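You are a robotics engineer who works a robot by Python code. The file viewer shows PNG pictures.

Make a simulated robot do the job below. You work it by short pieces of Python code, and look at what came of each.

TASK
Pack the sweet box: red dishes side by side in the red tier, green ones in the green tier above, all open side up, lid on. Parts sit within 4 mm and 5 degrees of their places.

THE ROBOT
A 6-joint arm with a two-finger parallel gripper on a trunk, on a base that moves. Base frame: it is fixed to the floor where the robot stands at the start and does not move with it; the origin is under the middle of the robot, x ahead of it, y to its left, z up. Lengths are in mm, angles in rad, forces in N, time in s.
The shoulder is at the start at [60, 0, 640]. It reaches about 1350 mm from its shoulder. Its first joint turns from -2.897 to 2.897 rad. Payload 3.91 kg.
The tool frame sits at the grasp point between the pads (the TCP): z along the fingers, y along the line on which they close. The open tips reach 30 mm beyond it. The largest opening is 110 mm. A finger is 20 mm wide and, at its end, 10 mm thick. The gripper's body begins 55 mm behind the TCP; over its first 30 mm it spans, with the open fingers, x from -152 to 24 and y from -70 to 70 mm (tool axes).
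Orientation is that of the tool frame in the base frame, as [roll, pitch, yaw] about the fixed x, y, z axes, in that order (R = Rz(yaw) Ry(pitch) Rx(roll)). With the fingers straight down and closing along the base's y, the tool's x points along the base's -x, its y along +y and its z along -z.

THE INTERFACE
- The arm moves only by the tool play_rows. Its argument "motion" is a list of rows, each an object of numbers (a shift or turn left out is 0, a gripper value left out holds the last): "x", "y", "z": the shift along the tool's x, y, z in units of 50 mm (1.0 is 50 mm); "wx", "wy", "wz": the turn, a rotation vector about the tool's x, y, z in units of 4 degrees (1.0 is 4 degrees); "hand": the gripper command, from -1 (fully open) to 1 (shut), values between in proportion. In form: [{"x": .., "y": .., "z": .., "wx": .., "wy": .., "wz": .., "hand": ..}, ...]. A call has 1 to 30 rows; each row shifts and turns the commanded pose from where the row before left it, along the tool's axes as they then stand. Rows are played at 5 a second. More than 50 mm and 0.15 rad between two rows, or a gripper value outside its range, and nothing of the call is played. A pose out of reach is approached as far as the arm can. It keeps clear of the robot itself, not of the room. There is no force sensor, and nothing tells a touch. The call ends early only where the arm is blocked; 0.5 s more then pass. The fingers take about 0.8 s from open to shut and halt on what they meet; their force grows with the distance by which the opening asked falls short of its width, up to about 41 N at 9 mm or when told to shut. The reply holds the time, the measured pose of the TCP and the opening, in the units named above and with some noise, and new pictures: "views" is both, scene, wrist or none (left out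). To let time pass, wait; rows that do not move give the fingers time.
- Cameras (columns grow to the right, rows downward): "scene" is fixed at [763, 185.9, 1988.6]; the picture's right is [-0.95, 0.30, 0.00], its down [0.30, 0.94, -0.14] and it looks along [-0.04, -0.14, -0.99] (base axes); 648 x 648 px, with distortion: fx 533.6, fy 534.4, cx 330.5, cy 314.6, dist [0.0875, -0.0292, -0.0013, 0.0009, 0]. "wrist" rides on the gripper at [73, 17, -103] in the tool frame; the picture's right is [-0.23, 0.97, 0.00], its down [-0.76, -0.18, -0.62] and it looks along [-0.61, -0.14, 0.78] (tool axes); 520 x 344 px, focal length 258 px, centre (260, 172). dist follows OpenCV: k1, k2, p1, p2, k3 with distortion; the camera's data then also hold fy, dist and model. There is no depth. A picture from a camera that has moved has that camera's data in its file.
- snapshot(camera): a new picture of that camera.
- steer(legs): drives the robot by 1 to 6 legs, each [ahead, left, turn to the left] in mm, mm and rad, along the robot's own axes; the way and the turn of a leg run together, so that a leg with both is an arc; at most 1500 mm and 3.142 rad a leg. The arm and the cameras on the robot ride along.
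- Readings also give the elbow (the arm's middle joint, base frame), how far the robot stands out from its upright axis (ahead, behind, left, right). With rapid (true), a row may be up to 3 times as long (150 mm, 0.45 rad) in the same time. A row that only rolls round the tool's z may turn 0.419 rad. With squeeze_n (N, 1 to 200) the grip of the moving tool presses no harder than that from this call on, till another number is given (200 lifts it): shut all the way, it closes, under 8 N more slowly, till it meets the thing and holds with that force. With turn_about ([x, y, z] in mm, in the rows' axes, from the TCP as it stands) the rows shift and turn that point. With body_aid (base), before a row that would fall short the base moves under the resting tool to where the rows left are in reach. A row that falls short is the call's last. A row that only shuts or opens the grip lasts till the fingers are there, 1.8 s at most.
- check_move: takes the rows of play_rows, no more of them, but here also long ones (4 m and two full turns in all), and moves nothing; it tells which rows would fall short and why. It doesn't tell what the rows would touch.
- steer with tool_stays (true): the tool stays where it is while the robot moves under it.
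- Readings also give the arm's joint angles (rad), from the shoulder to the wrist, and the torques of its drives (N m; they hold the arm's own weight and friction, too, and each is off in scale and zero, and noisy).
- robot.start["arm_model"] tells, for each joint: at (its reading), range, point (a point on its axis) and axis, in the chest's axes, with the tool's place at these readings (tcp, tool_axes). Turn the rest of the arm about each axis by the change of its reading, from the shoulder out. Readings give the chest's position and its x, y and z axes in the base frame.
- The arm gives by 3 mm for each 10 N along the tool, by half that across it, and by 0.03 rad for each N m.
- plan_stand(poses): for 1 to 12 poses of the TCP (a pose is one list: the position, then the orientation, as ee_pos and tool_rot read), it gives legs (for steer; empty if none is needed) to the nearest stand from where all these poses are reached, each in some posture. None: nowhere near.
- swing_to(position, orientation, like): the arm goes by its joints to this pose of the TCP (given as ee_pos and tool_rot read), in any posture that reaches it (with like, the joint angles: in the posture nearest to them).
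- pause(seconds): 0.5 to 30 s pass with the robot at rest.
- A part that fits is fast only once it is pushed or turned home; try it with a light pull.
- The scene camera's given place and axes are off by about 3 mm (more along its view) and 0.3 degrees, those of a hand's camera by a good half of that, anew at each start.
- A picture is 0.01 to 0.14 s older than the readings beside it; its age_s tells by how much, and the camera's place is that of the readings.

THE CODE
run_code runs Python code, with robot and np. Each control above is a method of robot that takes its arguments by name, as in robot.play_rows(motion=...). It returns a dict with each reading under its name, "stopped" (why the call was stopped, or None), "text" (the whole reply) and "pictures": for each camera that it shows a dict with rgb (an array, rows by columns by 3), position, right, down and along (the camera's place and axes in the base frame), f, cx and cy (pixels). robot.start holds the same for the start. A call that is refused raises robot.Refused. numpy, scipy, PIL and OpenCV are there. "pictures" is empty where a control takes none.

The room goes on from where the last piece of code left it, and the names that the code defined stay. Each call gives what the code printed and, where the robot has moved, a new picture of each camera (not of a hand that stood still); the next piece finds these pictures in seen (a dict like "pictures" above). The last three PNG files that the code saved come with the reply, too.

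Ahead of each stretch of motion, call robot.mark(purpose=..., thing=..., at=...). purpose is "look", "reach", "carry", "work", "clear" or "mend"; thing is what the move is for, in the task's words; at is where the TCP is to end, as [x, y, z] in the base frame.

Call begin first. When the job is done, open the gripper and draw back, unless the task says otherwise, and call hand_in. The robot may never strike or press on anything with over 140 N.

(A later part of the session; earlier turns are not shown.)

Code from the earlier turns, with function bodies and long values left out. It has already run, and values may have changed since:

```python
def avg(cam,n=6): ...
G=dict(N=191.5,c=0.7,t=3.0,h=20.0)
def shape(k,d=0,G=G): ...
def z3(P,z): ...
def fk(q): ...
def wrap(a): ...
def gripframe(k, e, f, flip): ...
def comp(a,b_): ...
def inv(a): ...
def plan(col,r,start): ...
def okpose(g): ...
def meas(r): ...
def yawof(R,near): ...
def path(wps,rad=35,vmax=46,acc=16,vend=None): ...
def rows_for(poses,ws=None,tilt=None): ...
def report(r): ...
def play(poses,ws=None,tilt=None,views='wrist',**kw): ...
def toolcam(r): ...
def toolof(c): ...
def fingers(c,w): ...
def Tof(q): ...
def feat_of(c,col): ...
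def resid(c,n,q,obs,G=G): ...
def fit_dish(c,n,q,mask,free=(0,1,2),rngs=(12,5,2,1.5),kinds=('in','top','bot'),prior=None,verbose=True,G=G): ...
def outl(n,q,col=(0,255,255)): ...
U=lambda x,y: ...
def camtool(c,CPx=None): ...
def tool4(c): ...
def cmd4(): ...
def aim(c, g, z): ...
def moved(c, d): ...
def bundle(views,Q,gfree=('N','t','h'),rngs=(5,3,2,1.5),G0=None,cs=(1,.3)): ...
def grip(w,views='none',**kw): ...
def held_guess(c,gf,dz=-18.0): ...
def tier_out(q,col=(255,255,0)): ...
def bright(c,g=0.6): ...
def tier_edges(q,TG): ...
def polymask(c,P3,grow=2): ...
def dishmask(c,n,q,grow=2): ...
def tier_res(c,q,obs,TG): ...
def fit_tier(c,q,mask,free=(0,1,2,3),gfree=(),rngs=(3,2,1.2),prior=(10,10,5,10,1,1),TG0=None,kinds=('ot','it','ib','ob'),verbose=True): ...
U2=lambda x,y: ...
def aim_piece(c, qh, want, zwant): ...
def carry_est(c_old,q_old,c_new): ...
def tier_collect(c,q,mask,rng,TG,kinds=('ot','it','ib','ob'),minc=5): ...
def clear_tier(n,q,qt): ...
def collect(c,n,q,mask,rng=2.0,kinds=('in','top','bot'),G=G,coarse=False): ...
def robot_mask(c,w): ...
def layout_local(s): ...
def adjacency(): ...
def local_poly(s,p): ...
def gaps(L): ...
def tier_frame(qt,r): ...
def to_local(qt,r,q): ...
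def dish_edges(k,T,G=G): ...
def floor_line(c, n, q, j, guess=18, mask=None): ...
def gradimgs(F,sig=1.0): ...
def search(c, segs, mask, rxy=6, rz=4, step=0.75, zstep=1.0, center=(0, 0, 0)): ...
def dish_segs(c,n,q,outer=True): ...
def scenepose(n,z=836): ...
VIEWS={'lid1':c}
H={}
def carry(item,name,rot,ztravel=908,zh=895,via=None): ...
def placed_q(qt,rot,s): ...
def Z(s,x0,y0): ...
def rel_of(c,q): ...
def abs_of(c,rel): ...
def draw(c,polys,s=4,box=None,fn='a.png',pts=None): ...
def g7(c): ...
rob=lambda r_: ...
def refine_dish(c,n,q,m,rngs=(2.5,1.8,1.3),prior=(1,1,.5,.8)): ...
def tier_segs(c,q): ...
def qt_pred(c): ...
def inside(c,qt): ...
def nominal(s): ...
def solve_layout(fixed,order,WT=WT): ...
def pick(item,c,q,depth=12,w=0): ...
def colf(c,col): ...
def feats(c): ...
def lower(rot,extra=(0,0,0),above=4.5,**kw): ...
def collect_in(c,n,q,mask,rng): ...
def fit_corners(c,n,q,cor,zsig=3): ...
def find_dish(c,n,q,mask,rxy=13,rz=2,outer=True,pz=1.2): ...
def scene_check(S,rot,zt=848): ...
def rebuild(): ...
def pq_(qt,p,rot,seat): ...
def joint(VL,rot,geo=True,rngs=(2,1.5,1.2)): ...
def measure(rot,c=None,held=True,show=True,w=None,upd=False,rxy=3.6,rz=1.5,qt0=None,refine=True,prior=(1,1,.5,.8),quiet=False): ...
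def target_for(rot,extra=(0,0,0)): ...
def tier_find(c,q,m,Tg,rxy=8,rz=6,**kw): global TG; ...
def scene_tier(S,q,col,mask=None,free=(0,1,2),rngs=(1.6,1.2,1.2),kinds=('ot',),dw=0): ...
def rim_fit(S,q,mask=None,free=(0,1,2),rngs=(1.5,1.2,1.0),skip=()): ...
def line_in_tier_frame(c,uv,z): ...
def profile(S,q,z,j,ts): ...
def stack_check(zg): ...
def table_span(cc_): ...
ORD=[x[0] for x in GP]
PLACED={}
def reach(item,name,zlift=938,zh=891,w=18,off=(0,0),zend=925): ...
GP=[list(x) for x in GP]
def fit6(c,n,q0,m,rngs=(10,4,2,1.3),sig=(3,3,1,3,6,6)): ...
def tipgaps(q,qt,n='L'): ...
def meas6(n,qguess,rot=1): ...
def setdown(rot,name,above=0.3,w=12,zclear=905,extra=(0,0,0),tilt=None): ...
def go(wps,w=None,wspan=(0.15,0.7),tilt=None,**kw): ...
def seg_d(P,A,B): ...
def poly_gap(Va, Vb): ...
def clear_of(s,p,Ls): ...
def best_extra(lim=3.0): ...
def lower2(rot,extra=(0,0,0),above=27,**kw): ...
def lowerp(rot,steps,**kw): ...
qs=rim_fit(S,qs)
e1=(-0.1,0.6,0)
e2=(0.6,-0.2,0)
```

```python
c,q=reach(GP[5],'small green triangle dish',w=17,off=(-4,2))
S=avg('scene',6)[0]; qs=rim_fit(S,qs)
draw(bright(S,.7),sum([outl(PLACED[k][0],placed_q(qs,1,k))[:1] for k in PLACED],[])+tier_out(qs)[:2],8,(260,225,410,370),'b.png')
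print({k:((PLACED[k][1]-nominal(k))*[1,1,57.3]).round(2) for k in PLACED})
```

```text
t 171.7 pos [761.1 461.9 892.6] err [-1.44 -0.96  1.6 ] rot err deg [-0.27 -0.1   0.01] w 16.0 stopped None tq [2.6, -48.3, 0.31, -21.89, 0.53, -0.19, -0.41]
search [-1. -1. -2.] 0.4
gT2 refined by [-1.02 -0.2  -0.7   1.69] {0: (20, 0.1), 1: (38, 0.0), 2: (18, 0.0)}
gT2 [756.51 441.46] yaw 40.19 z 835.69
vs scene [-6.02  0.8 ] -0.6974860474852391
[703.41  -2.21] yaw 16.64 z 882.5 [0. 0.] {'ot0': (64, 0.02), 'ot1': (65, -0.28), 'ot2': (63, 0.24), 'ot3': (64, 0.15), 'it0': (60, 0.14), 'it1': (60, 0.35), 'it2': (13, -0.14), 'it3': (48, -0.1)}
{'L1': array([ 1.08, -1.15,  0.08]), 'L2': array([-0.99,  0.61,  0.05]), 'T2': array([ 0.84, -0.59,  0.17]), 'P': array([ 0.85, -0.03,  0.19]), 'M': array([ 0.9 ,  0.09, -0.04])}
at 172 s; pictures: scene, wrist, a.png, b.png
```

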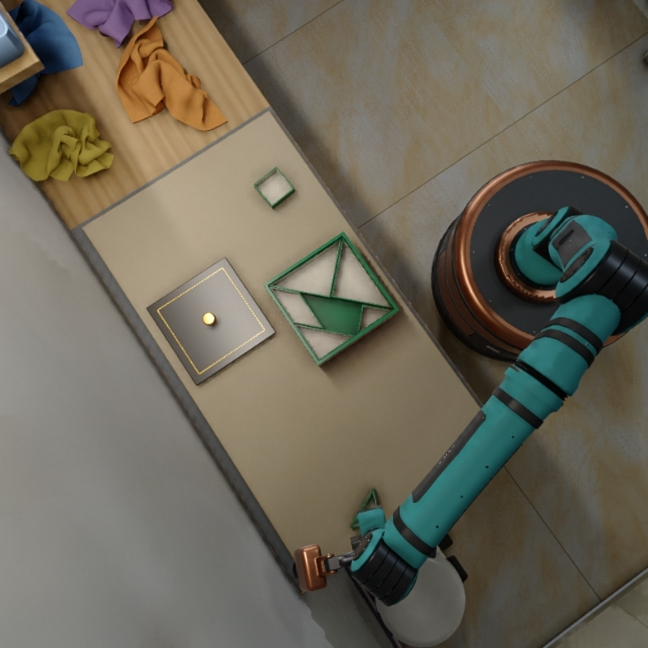

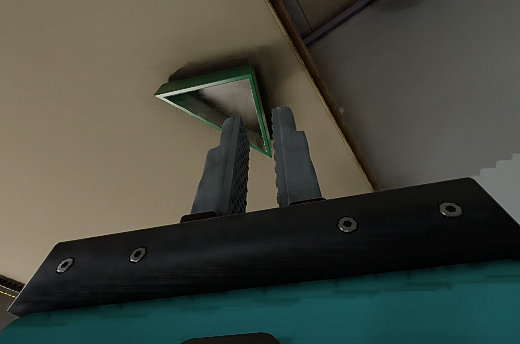

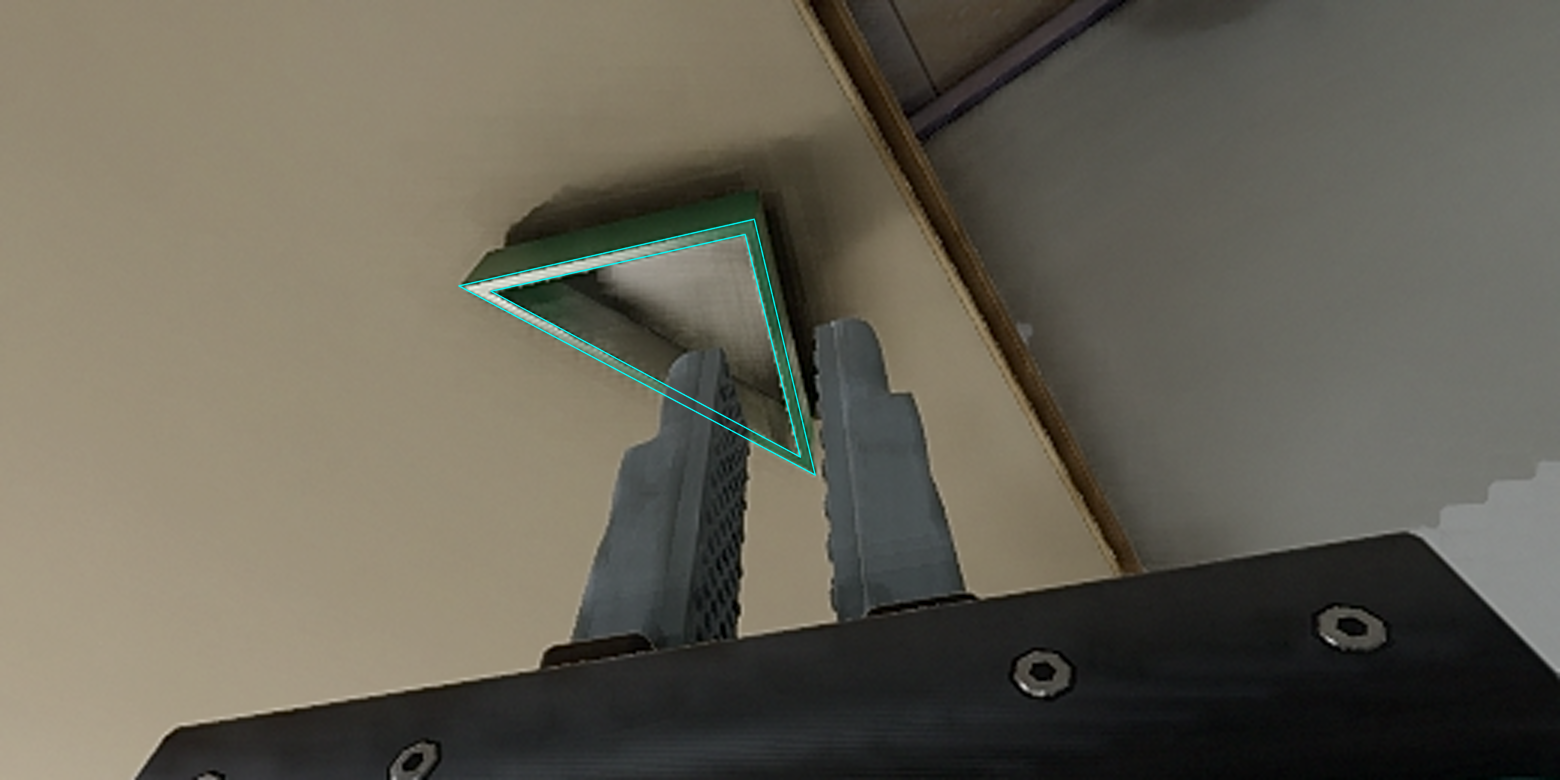

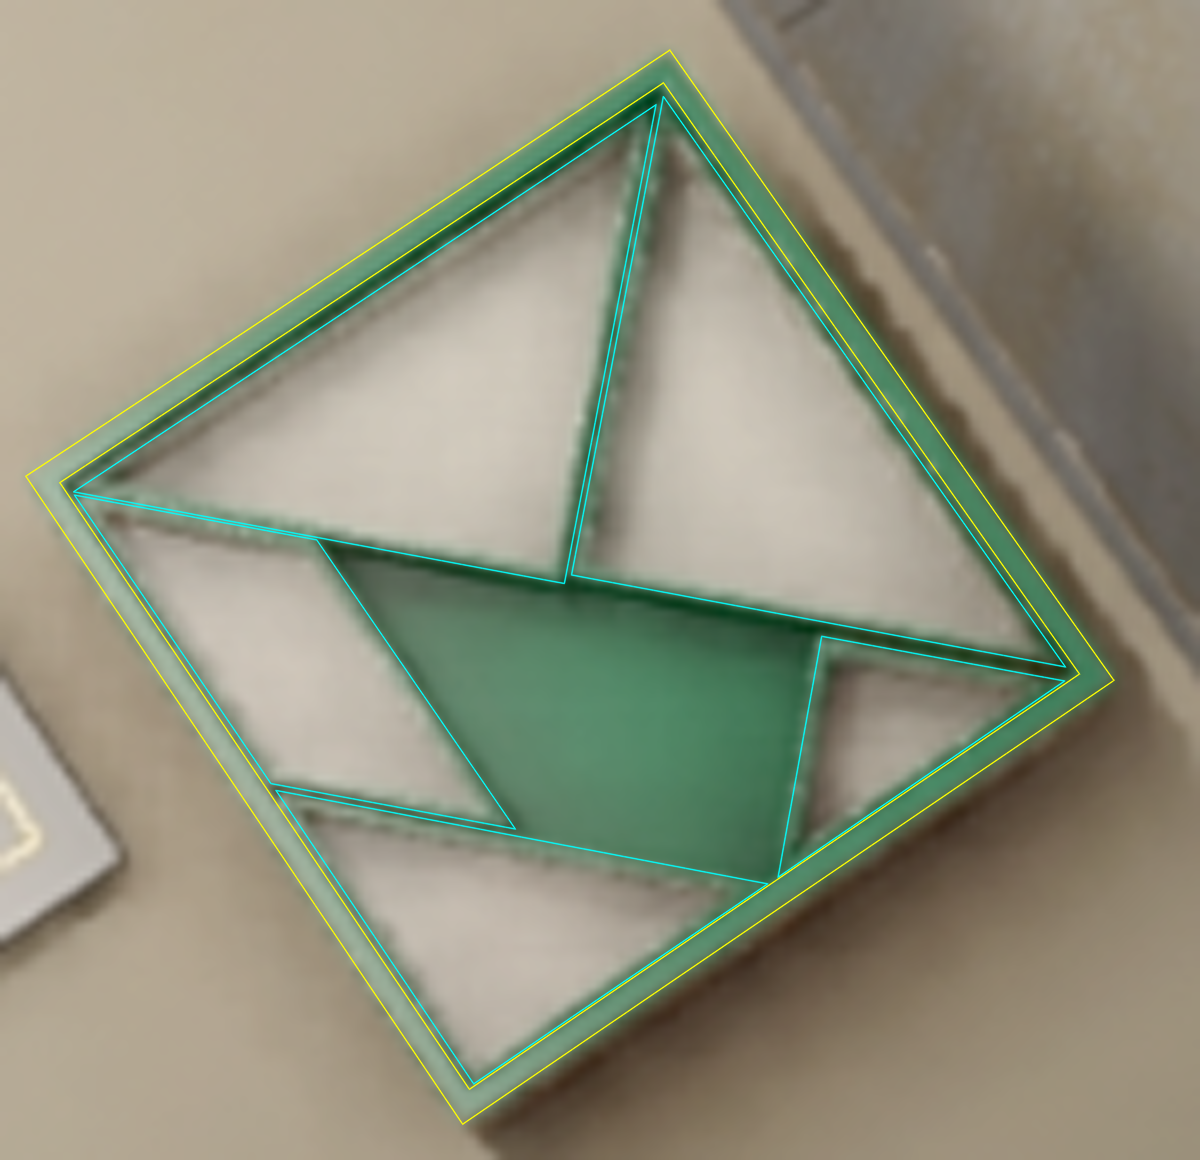

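```python
pick(GP[5],c,q)
carry(GP[5],'small green triangle dish',1,ztravel=947,zh=927)
measure(1,upd=True); ex=best_extra(); print(H['rel'],inv(H['gf']))
```

```text
corr [  0.42  -2.13 -39.65  -0.76]
t 173.1 pos [761.6 461.7 852.1] err [-1.35  0.97  0.75] rot err deg [-0.1  -0.11 -0.04] w 16.0 stopped None tq [2.14, -49.18, -0.76, -21.44, 0.44, -0.06, -0.38]
search [ 0. -1.  0.] 0.46
gT2 refined by [-0.7  -0.12  0.24  0.74] {0: (24, -0.0), 1: (36, -0.0), 2: (28, 0.0)}
gT2 [755.81 440.34] yaw 40.43 z 836.43
pre rel [  2.35  22.71  -2.35 -17.56] [ 2.54 20.44 -2.36]
t 173.7 pos [761.2 461.7 852.4] err [-1.75  0.97  1.05] rot err deg [-0.09  0.01 -0.04] w 1.7 stopped None tq [2.68, -49.03, -0.37, -20.95, 0.41, -0.22, -0.34]
t 177.3 pos [710.9  21.7 931.3] err [-2.67 -0.47  4.3 ] rot err deg [-0.02 -0.03 -0.26] w 1.7 stopped None tq [2.32, -31.44, -0.43, -21.31, 0.63, -0.23, -0.35]
gT2 refined by [0.28 0.23 0.25 0.15] {0: (35, -0.0), 2: (53, -0.0)}
assembly search [ 1.2 -0.6  1.5] 0.64
tier [699.77  -2.06] yaw 17.02 z 883.55 tilt [0.14 0.16] {'ot0': (127, -0.1), 'ot1': (79, 0.5), 'ot2': (130, 0.3), 'it0': (115, -0.6), 'it1': (75, -0.1), 'it2': (121, -0.2)}
   L1 shift [-0.64 -0.06 -0.57] {0: (92, 1.0), 1: (93, 0.1), 2: (54, 0.2)}
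   L2 shift [-0.22 -0.23  0.11] {1: (48, 0.1), 2: (122, 0.0)}
   T2 shift [-0.07  0.06 -0.09] {0: (79, 0.4), 1: (57, 0.0), 2: (42, 0.1)}
   P shift [-0.75  0.27 -0.21] {0: (66, 0.2), 1: (9, -0.2), 3: (40, 0.2)}
   M shift [-0.23  0.15  0.1 ] {0: (21, 0.1), 2: (25, 0.0)}
off target [2.33 1.06 0.31] above seat 35.8
gaps now  {('L1', 'T1'): [2.5, 1.9], ('P', 'T1'): [2.4, 2.0]}
gaps goal {('L1', 'T1'): [1.4, 1.1], ('P', 'T1'): [1.1, 1.2]}
now {'L1': 1.9, 'L2': 4.3, 'P': 2.0, 'M': 1.4}
target {'L1': 1.1, 'L2': 3.5, 'P': 1.1, 'M': 2.2} from nominal [ 1.   -0.16  0.01]
extra [1.66 0.99 0.05] {'L1': 1.6, 'L2': 4.0, 'P': 2.1, 'M': 1.7}
[  2.02  20.38  -2.35 -17.42] [ 2.54 20.44 -2.36]
at 177 s; pictures: scene, wrist, a.png
```

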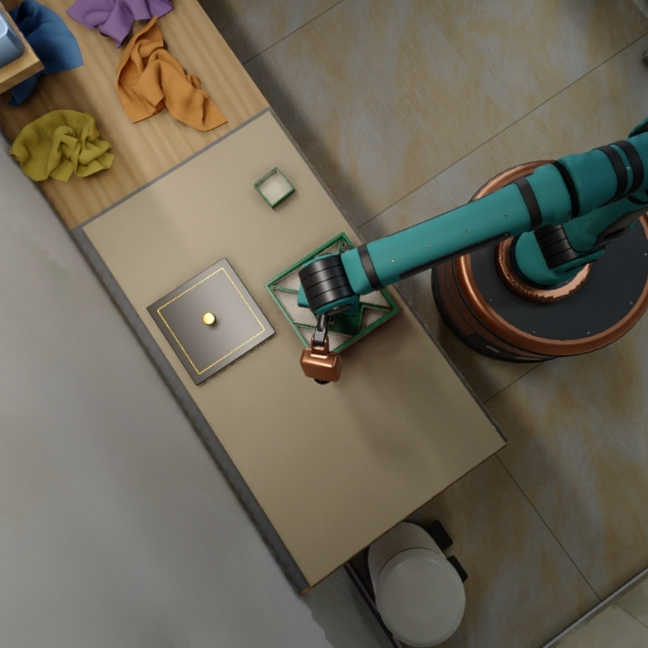

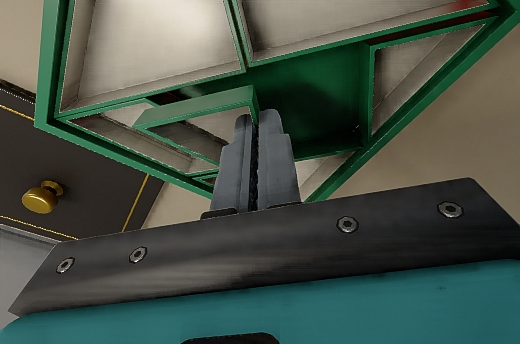

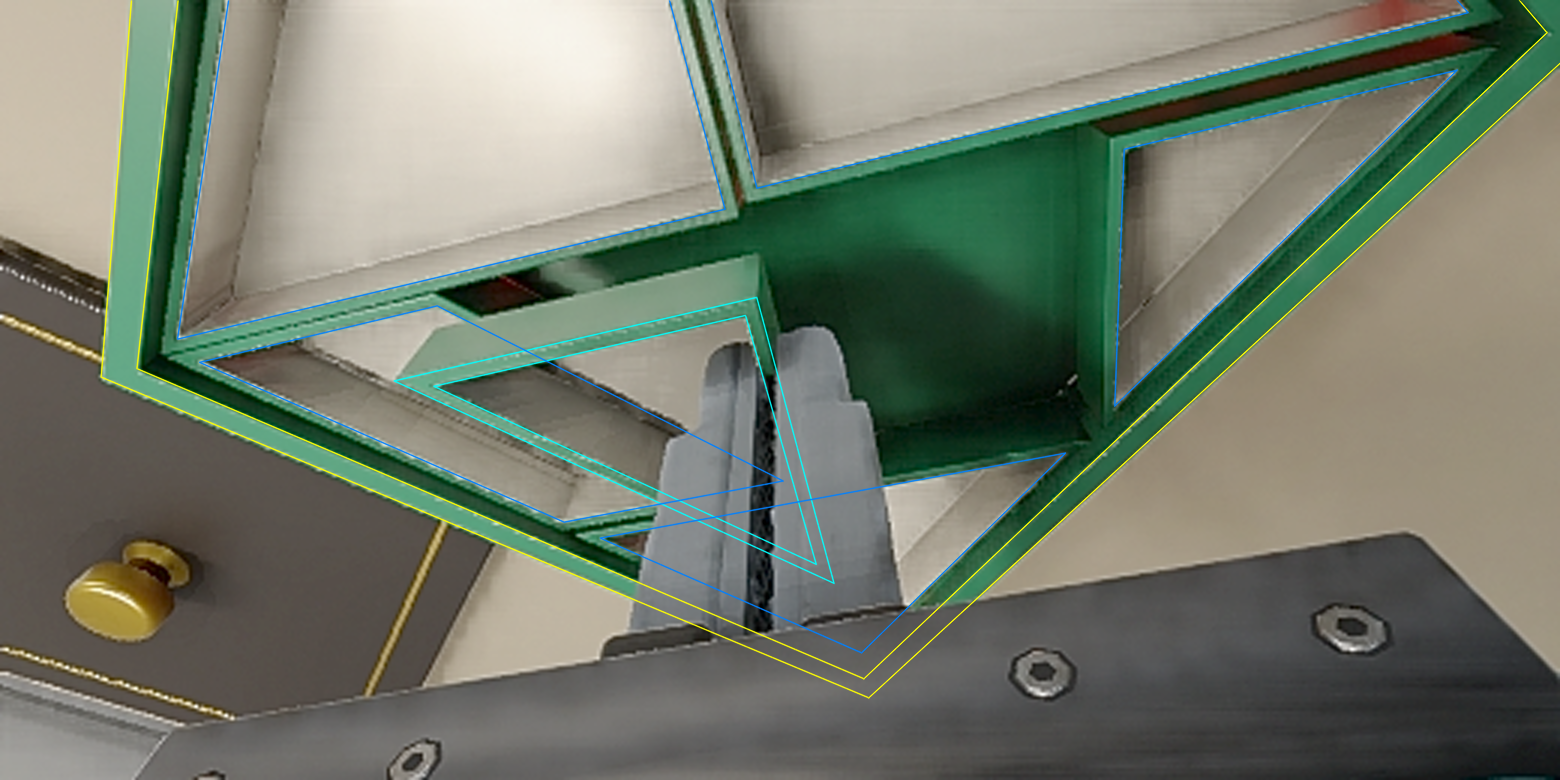

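```python
VIEWS['lid6']=H['c']
ex=lower2(1,(1.9,1.2,0),above=26,upd=True); print(H['rel'])
```

```text
move [ 0.05 -0.36 -9.85 -0.31]
t 178.3 pos [711.   24.1 920.9] err [-2.62  2.29  3.75] rot err deg [-0.07 -0.13  0.04] w 1.7 stopped None tq [3.09, -31.18, -0.63, -21.33, 0.76, -0.12, -0.3]
gT2 refined by [-0.03  0.02  0.02 -0.01] {0: (35, -0.1), 2: (53, -0.0)}
assembly search [ 1.8 -1.2  0. ] 0.66
tier [700.07  -2.58] yaw 16.88 z 882.46 tilt [0.03 0.17] {'ot0': (145, -0.1), 'ot1': (84, 0.4), 'ot2': (117, 0.3), 'it0': (129, -0.5), 'it1': (79, -0.2), 'it2': (124, -0.3)}
   L1 shift [-0.51 -0.04 -0.43] {0: (103, 0.7), 1: (98, 0.1), 2: (60, 0.3)}
   L2 shift [-0.22 -0.2   0.11] {1: (54, 0.0), 2: (129, 0.0)}
   T2 shift [-0.1  -0.05 -0.11] {0: (84, 0.6), 1: (60, 0.0), 2: (44, 0.1)}
   P shift [-0.55  0.21 -0.18] {0: (69, 0.2), 1: (9, -0.1), 3: (42, 0.1)}
   M shift [-0.24  0.1   0.06] {0: (21, 0.2), 2: (21, -0.1)}
off target [3.13 0.72 0.31] above seat 26.1
gaps now  {('L1', 'T1'): [3.3, 2.7], ('P', 'T1'): [2.0, 1.7]}
gaps goal {('L1', 'T1'): [1.4, 1.1], ('P', 'T1'): [1.1, 1.2]}
now {'L1': 2.7, 'L2': 5.0, 'P': 1.7, 'M': 0.6}
target {'L1': 1.1, 'L2': 3.4, 'P': 1.1, 'M': 2.1} from nominal [ 0.93 -0.12 -0.04]
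extra [1.63 0.98 0.05] {'L1': 1.5, 'L2': 3.9, 'P': 2.1, 'M': 1.7}
[  2.01  20.34  -2.35 -17.43]
at 178 s; pictures: scene, wrist, a.png
```

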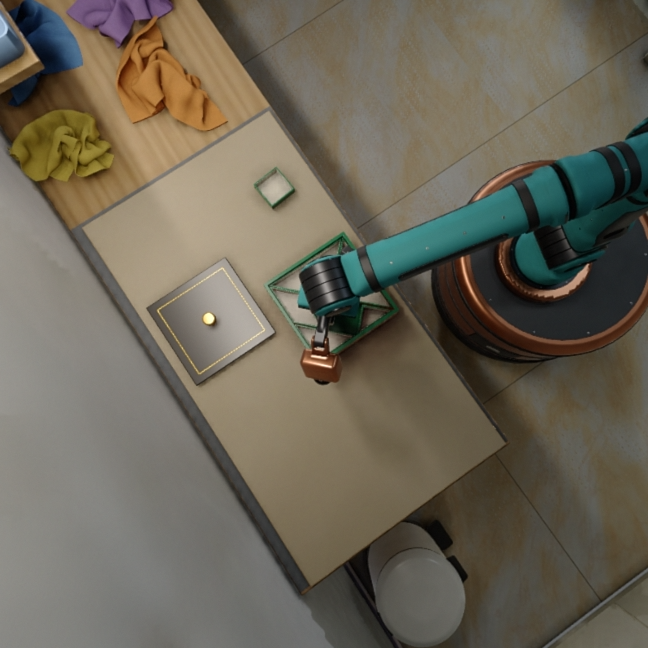

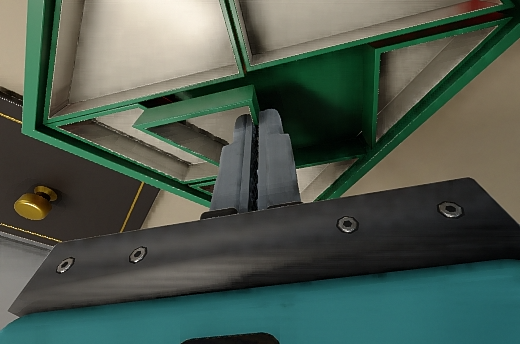

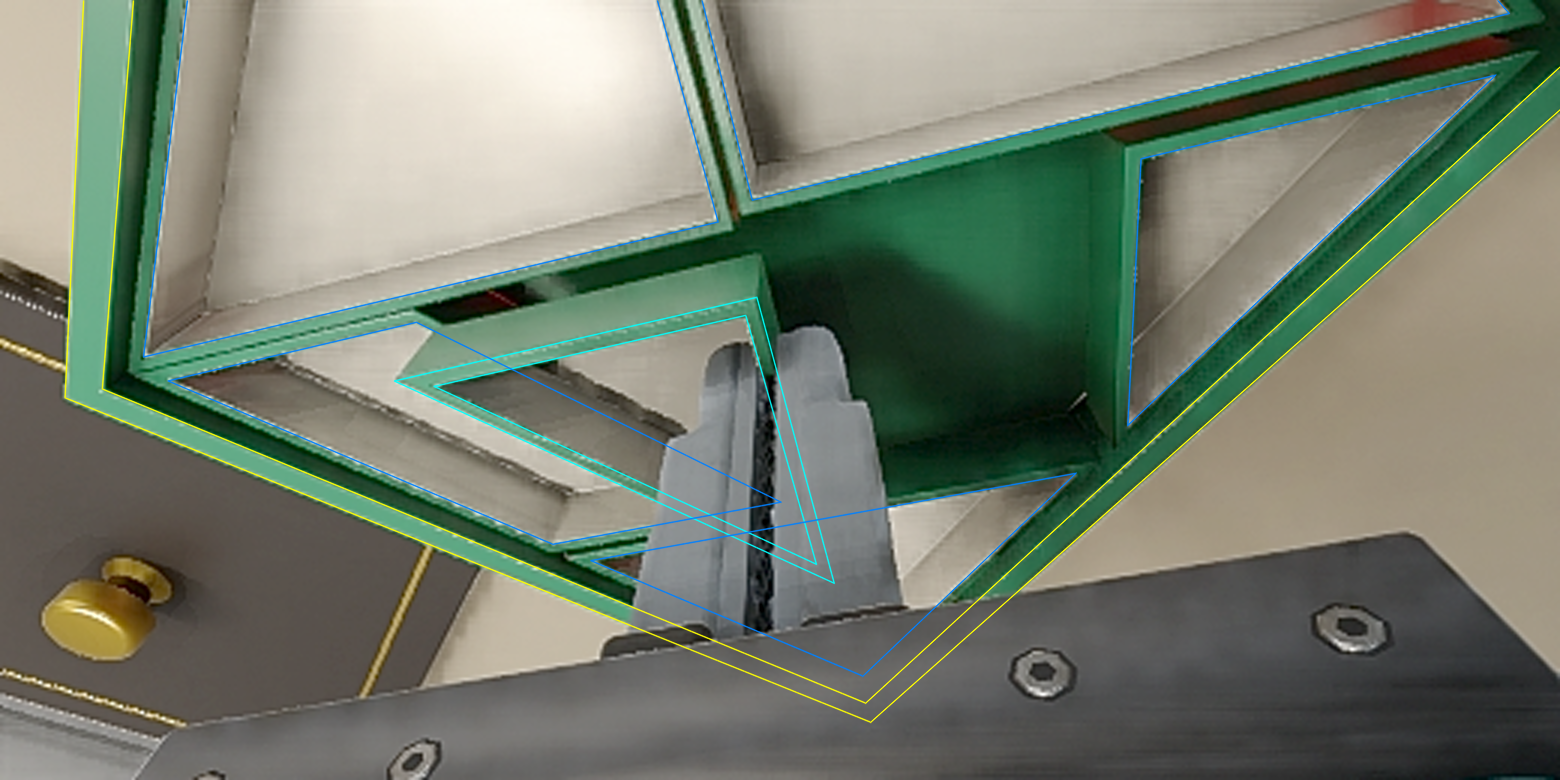

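```python
e1=(1.8,1.2,0)
ex=lowerp(1,[(e1,25.6),(e1,24),(e1,21),(e1,16),(e1,11),(e1,8)],upd=False); print(H['rel'])
```

```text
moves [[-0.0, -1.3, -0.5, -0.3], [-0.0, -1.3, -2.1, -0.3], [-0.0, -1.3, -5.1, -0.3], [-0.0, -1.3, -10.1, -0.3], [-0.0, -1.3, -15.1, -0.3], [-0.0, -1.3, -18.1, -0.3]]
t 179.9 pos [712.   23.1 901.6] err [-1.61  2.61  2.56] rot err deg [-0.09 -0.05 -0.04] w 1.7 stopped None tq [2.45, -30.73, -0.01, -21.33, 0.71, -0.16, -0.36]
gT2 refined by [ 0.   -0.04  0.02 -0.  ] {0: (35, -0.0), 2: (53, -0.0)}
assembly search [ 1.2 -1.2  0. ] 0.64
tier [699.5   -2.59] yaw 16.99 z 882.83 tilt [-0.11  0.17] {'ot1': (86, 0.4), 'ot2': (88, 0.4), 'it0': (127, -0.4), 'it1': (82, -0.2), 'it2': (97, -0.3)}
   L1 shift [-0.28 -0.03 -0.13] {0: (131, 0.2), 1: (62, 0.0), 2: (76, 0.4)}
   L2 shift [-0.09 -0.08  0.07] {1: (75, 0.0), 2: (145, 0.1)}
   T2 shift [-0.18 -0.1  -0.13] {0: (93, 0.7), 1: (66, 0.1), 2: (47, 0.1)}
   P shift [-0.26  0.19 -0.11] {0: (75, 0.1), 1: (10, -0.1), 3: (45, 0.0)}
   M shift [-0.16 -0.04  0.02] {0: (23, -0.1), 2: (12, -0.2)}
off target [ 2.68  1.95 -0.15] above seat 7.3
gaps now  {('L1', 'T1'): [1.7, 1.6], ('P', 'T1'): [2.9, 3.2]}
gaps goal {('L1', 'T1'): [1.3, 1.1], ('P', 'T1'): [1.0, 1.1]}
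now {'L1': 1.6, 'L2': 3.9, 'P': 2.9, 'M': 1.7}
target {'L1': 1.1, 'L2': 3.3, 'P': 1.0, 'M': 2.3} from nominal [ 0.84 -0.09 -0.04]
extra [1.77 1.02 0.05] {'L1': 1.6, 'L2': 3.9, 'P': 2.1, 'M': 1.8}
[  2.04  20.36  -2.35 -17.43]
at 180 s; pictures: scene, wrist, a.png
```

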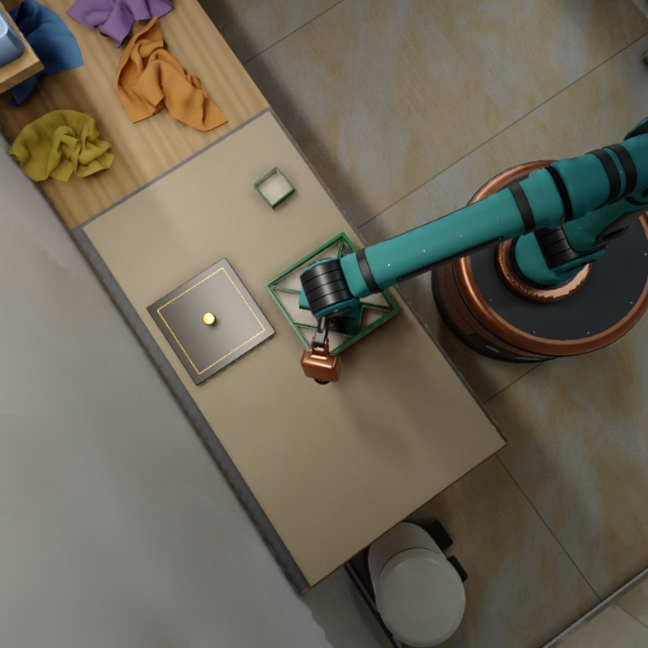

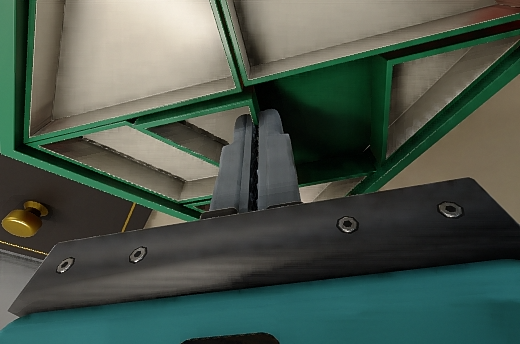

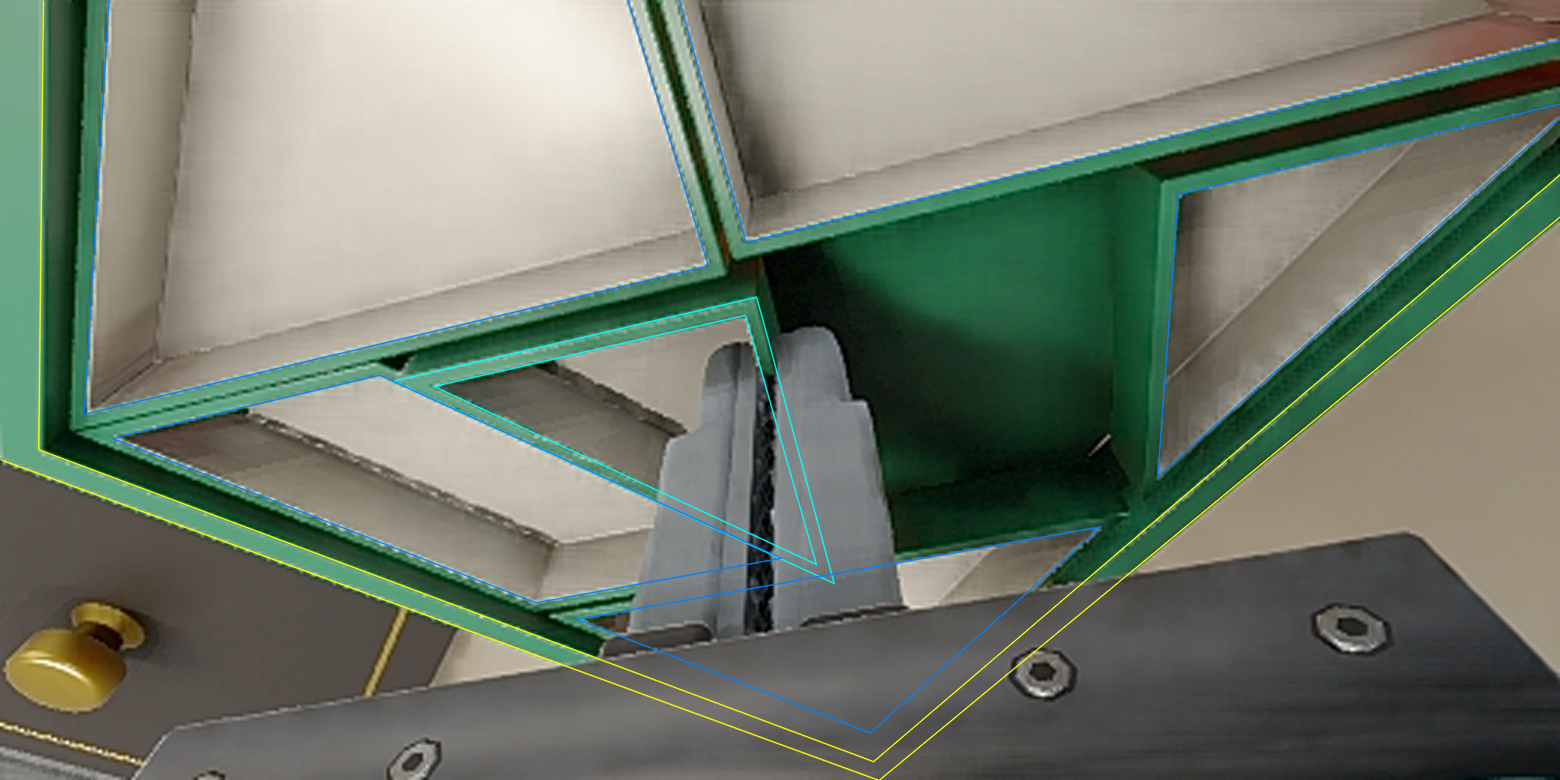

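```python
VIEWS['lid7']=H['c']
setdown(1,'small green triangle dish',above=0.5,zclear=938,extra=(-1.7,-0.8,0))
Lx=solve_layout({k:v_[1] for k,v_ in PLACED.items()},ORD); print({k:v_.round(1).tolist() for k,v_ in gaps(Lx).items() if 'Q' in k},(Lx['Q']-nominal('Q'))*[1,1,57.3])
```

```text
move [ 3.89 -3.43 -6.83  0.15]
t 180.9 pos [717.  19. 894.] err [-0.5   1.94  1.79] rot err deg [-0.09 -0.05 -0.19] w 1.7 stopped None tq [3.19, -31.7, -0.4, -21.54, 0.61, -0.3, -0.37]
t 181.6 pos [716.9  19.3 893.6] err [-0.6   2.24  1.39] rot err deg [-0.03  0.06 -0.19] w 11.6 stopped None tq [3.02, -31.99, 0.03, -20.77, 0.7, -0.14, -0.4]
gT2 refined by [ 0.37 -0.31 -0.04 -0.25] {0: (37, -0.1), 1: (22, -0.0), 2: (53, -0.0)}
assembly search [ 0.   -1.2   0.75] 0.63
tier [698.11  -2.67] yaw 16.84 z 883.39 tilt [-0.01  0.09] {'ot1': (77, 0.4), 'ot2': (67, 0.6), 'it0': (107, -0.7), 'it1': (73, -0.2), 'it2': (77, -0.2)}
   L1 shift [-0.41  0.08 -0.12] {0: (145, 0.3), 1: (57, 0.1), 2: (91, 0.1)}
   L2 shift [-0.15 -0.08  0.05] {1: (84, 0.0), 2: (140, 0.0)}
   T2 shift [-0.21 -0.01 -0.14] {0: (83, 0.8), 1: (55, 0.0), 2: (48, 0.0)}
   P shift [-0.16 -0.06 -0.34] {0: (78, 0.1), 1: (5, 0.2), 2: (41, -0.1), 3: (47, 0.1)}
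   M shift [-0.16  0.01 -0.01] {0: (25, 0.0), 2: (4, -0.4)}
off target [-2.66 -1.47 -0.04] above seat -0.4
gaps now  {('L1', 'T1'): [0.5, 0.4], ('P', 'T1'): [-0.3, -0.2]}
gaps goal {('L1', 'T1'): [1.4, 1.2], ('P', 'T1'): [1.2, 1.2]}
from nominal [-2.03 -1.72 -0.16]
{('L2', 'Q'): [2.3, 2.4], ('M', 'Q'): [2.3, 2.3], ('T1', 'Q'): [3.4, 3.2], ('T2', 'Q'): [2.6, 2.7]} [-1.01 -0.38  0.05]
at 182 s; pictures: scene, wrist, a.png
```

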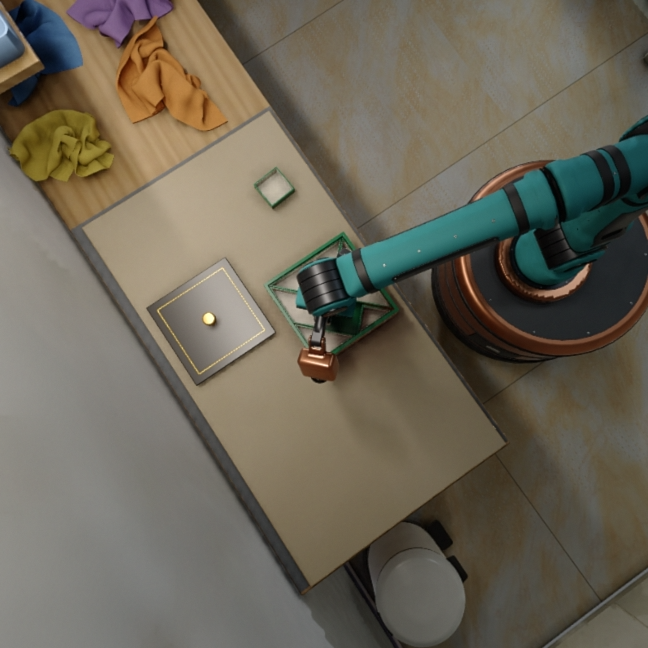

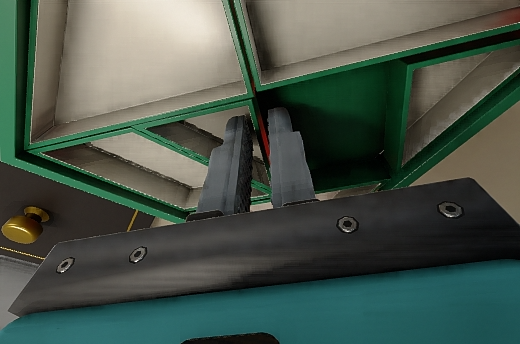

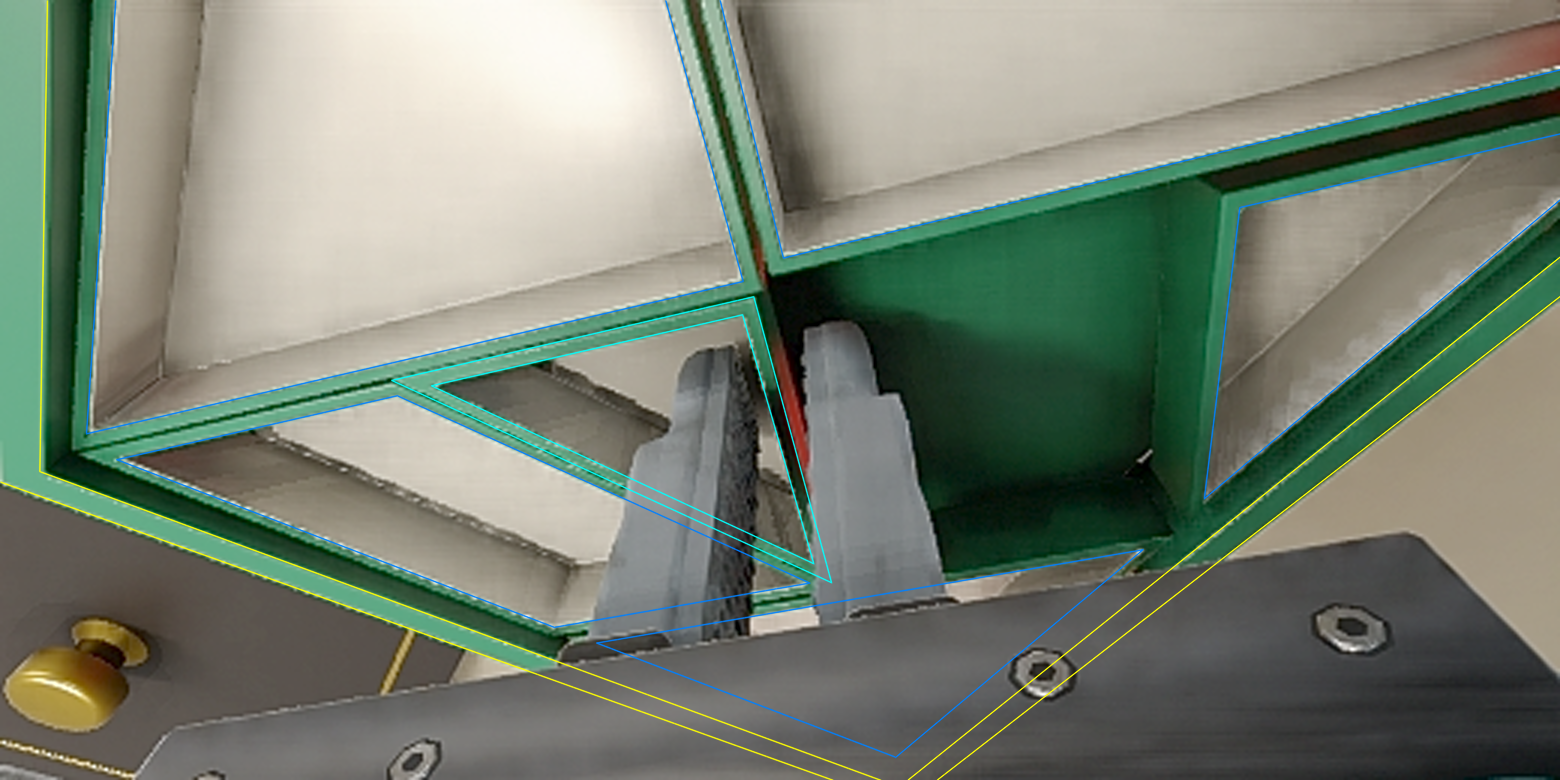

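```python
c,q=reach(GP[6],'green square dish',w=26,off=(-3,5))
S=avg('scene',6)[0]; qs=rim_fit(S,qs)
draw(bright(S,.7),sum([outl(PLACED[k][0],placed_q(qs,1,k))[:1] for k in PLACED],[])+tier_out(qs)[:2],8,(260,225,410,370),'b.png')
```

```text
t 185.3 pos [ 740.3 -283.4  892.3] err [-3.22  1.11  1.3 ] rot err deg [ 0.3   0.12 -0.22] w 25.5 stopped None tq [2.68, -39.99, -0.51, -20.27, 0.69, -0.13, -0.31]
search [ 0. -3. -2.] 0.52
gQ refined by [-1.39 -0.59 -0.33  1.46] {0: (50, -0.1), 1: (20, 0.2), 2: (20, -0.2), 3: (21, 0.3)}
gQ [ 742.13 -288.1 ] yaw -68.25 z 835.46
vs scene [-4.39  1.41] -0.3271569837286995
[703.38  -2.2 ] yaw 16.69 z 882.5 [0. 0.] {'ot0': (64, 0.01), 'ot1': (65, -0.29), 'ot2': (63, 0.13), 'ot3': (64, 0.04), 'it0': (60, 0.13), 'it1': (60, 0.46), 'it2': (13, -0.26), 'it3': (43, -0.21)}
at 185 s; pictures: scene, wrist, a.png, b.png
```

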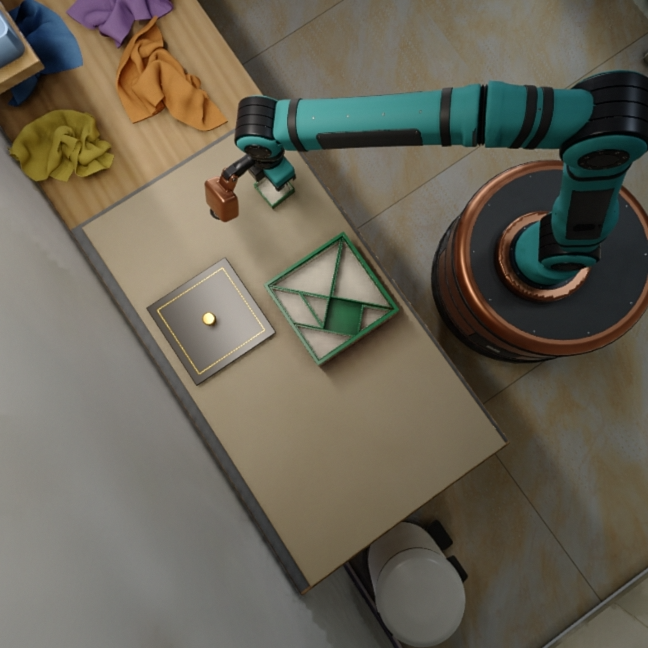

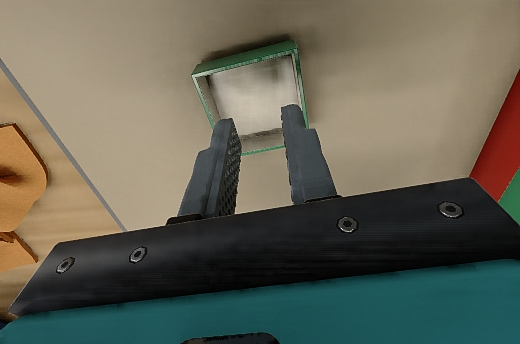

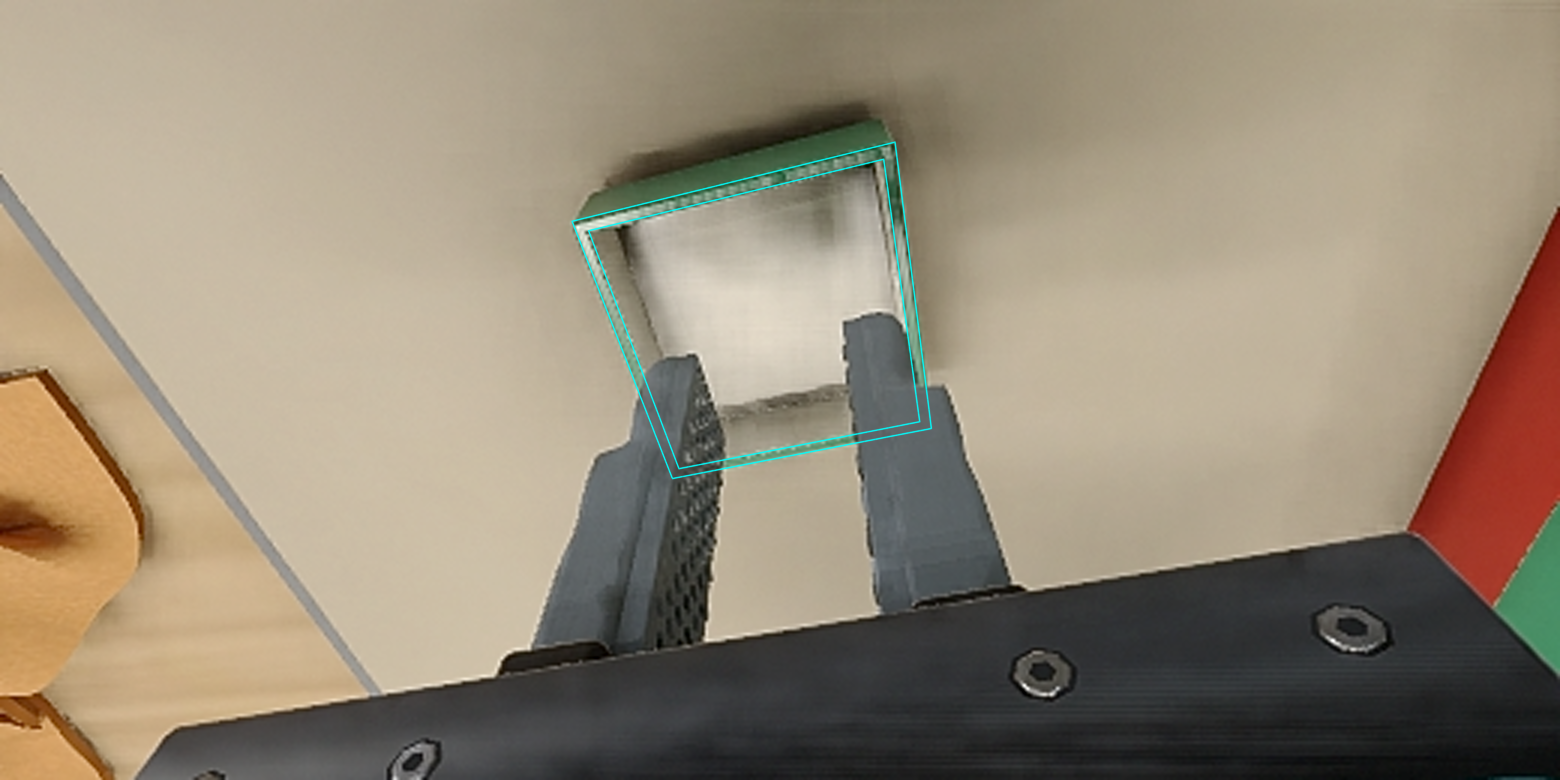

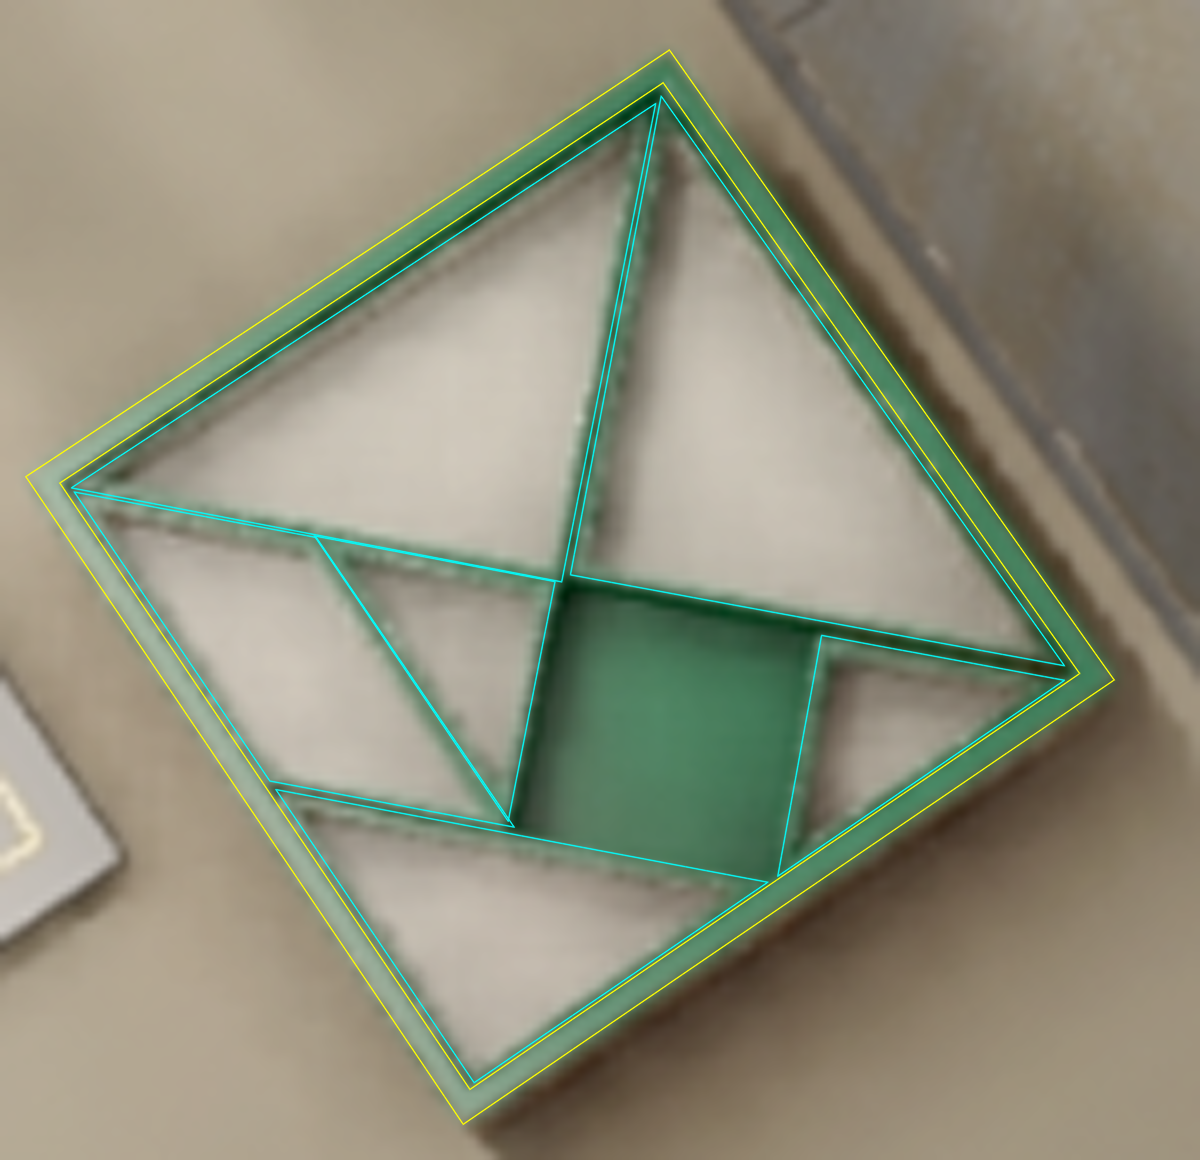

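```python
q[3]=836.0
r=pick(GP[6],c,q,depth=15,w=47)
c=avg('wrist',3)[0]; m=robot_mask(c,r['width']); qh=abs_of(c,H['rel']); print(H['rel'])
qh,ob=refine_dish(c,'gQ',qh,m,prior=(1.5,1.5,1,1.0)); print(rel_of(c,qh))
draw(bright(c,.7),outl('gQ',qh),6,(150,0,370,200),'a.png')
```

```text
corr [  2.63  -2.57 -42.96  -0.31]
t 186.6 pos [ 743.6 -286.6  851.2] err [-2.55  0.48  3.16] rot err deg [0.3  0.12 0.09] w 25.5 stopped None tq [3.31, -40.36, -0.41, -21.0, 0.74, -0.2, -0.44]
search [-1.  2.  0.] 0.56
gQ refined by [ 0.46  0.63  0.44 -0.55] {0: (65, -0.1), 1: (15, 0.9), 2: (25, -0.2), 3: (18, 0.2)}
gQ [ 741.59 -285.47] yaw -67.80 z 835.45
pre rel [  0.04  -0.45  -4.71 -15.32] [ 0.    0.   -4.71]
t 191.7 pos [ 743.7 -286.8  851.2] err [-2.45  0.28  3.16] rot err deg [0.01 0.07 0.09] w 41.6 stopped None tq [3.41, -41.08, -0.3, -20.82, 0.71, -0.18, -0.38]
[  0.04  -0.2   -4.71 -15.32]
gQ refined by [ 0.03 -0.11  0.03  0.3 ] {0: (55, -0.1), 1: (7, 1.0), 2: (44, -0.0), 3: (8, 0.2)}
[  0.05  -0.08  -4.71 -15.02]
at 192 s; pictures: scene, wrist, a.png
```

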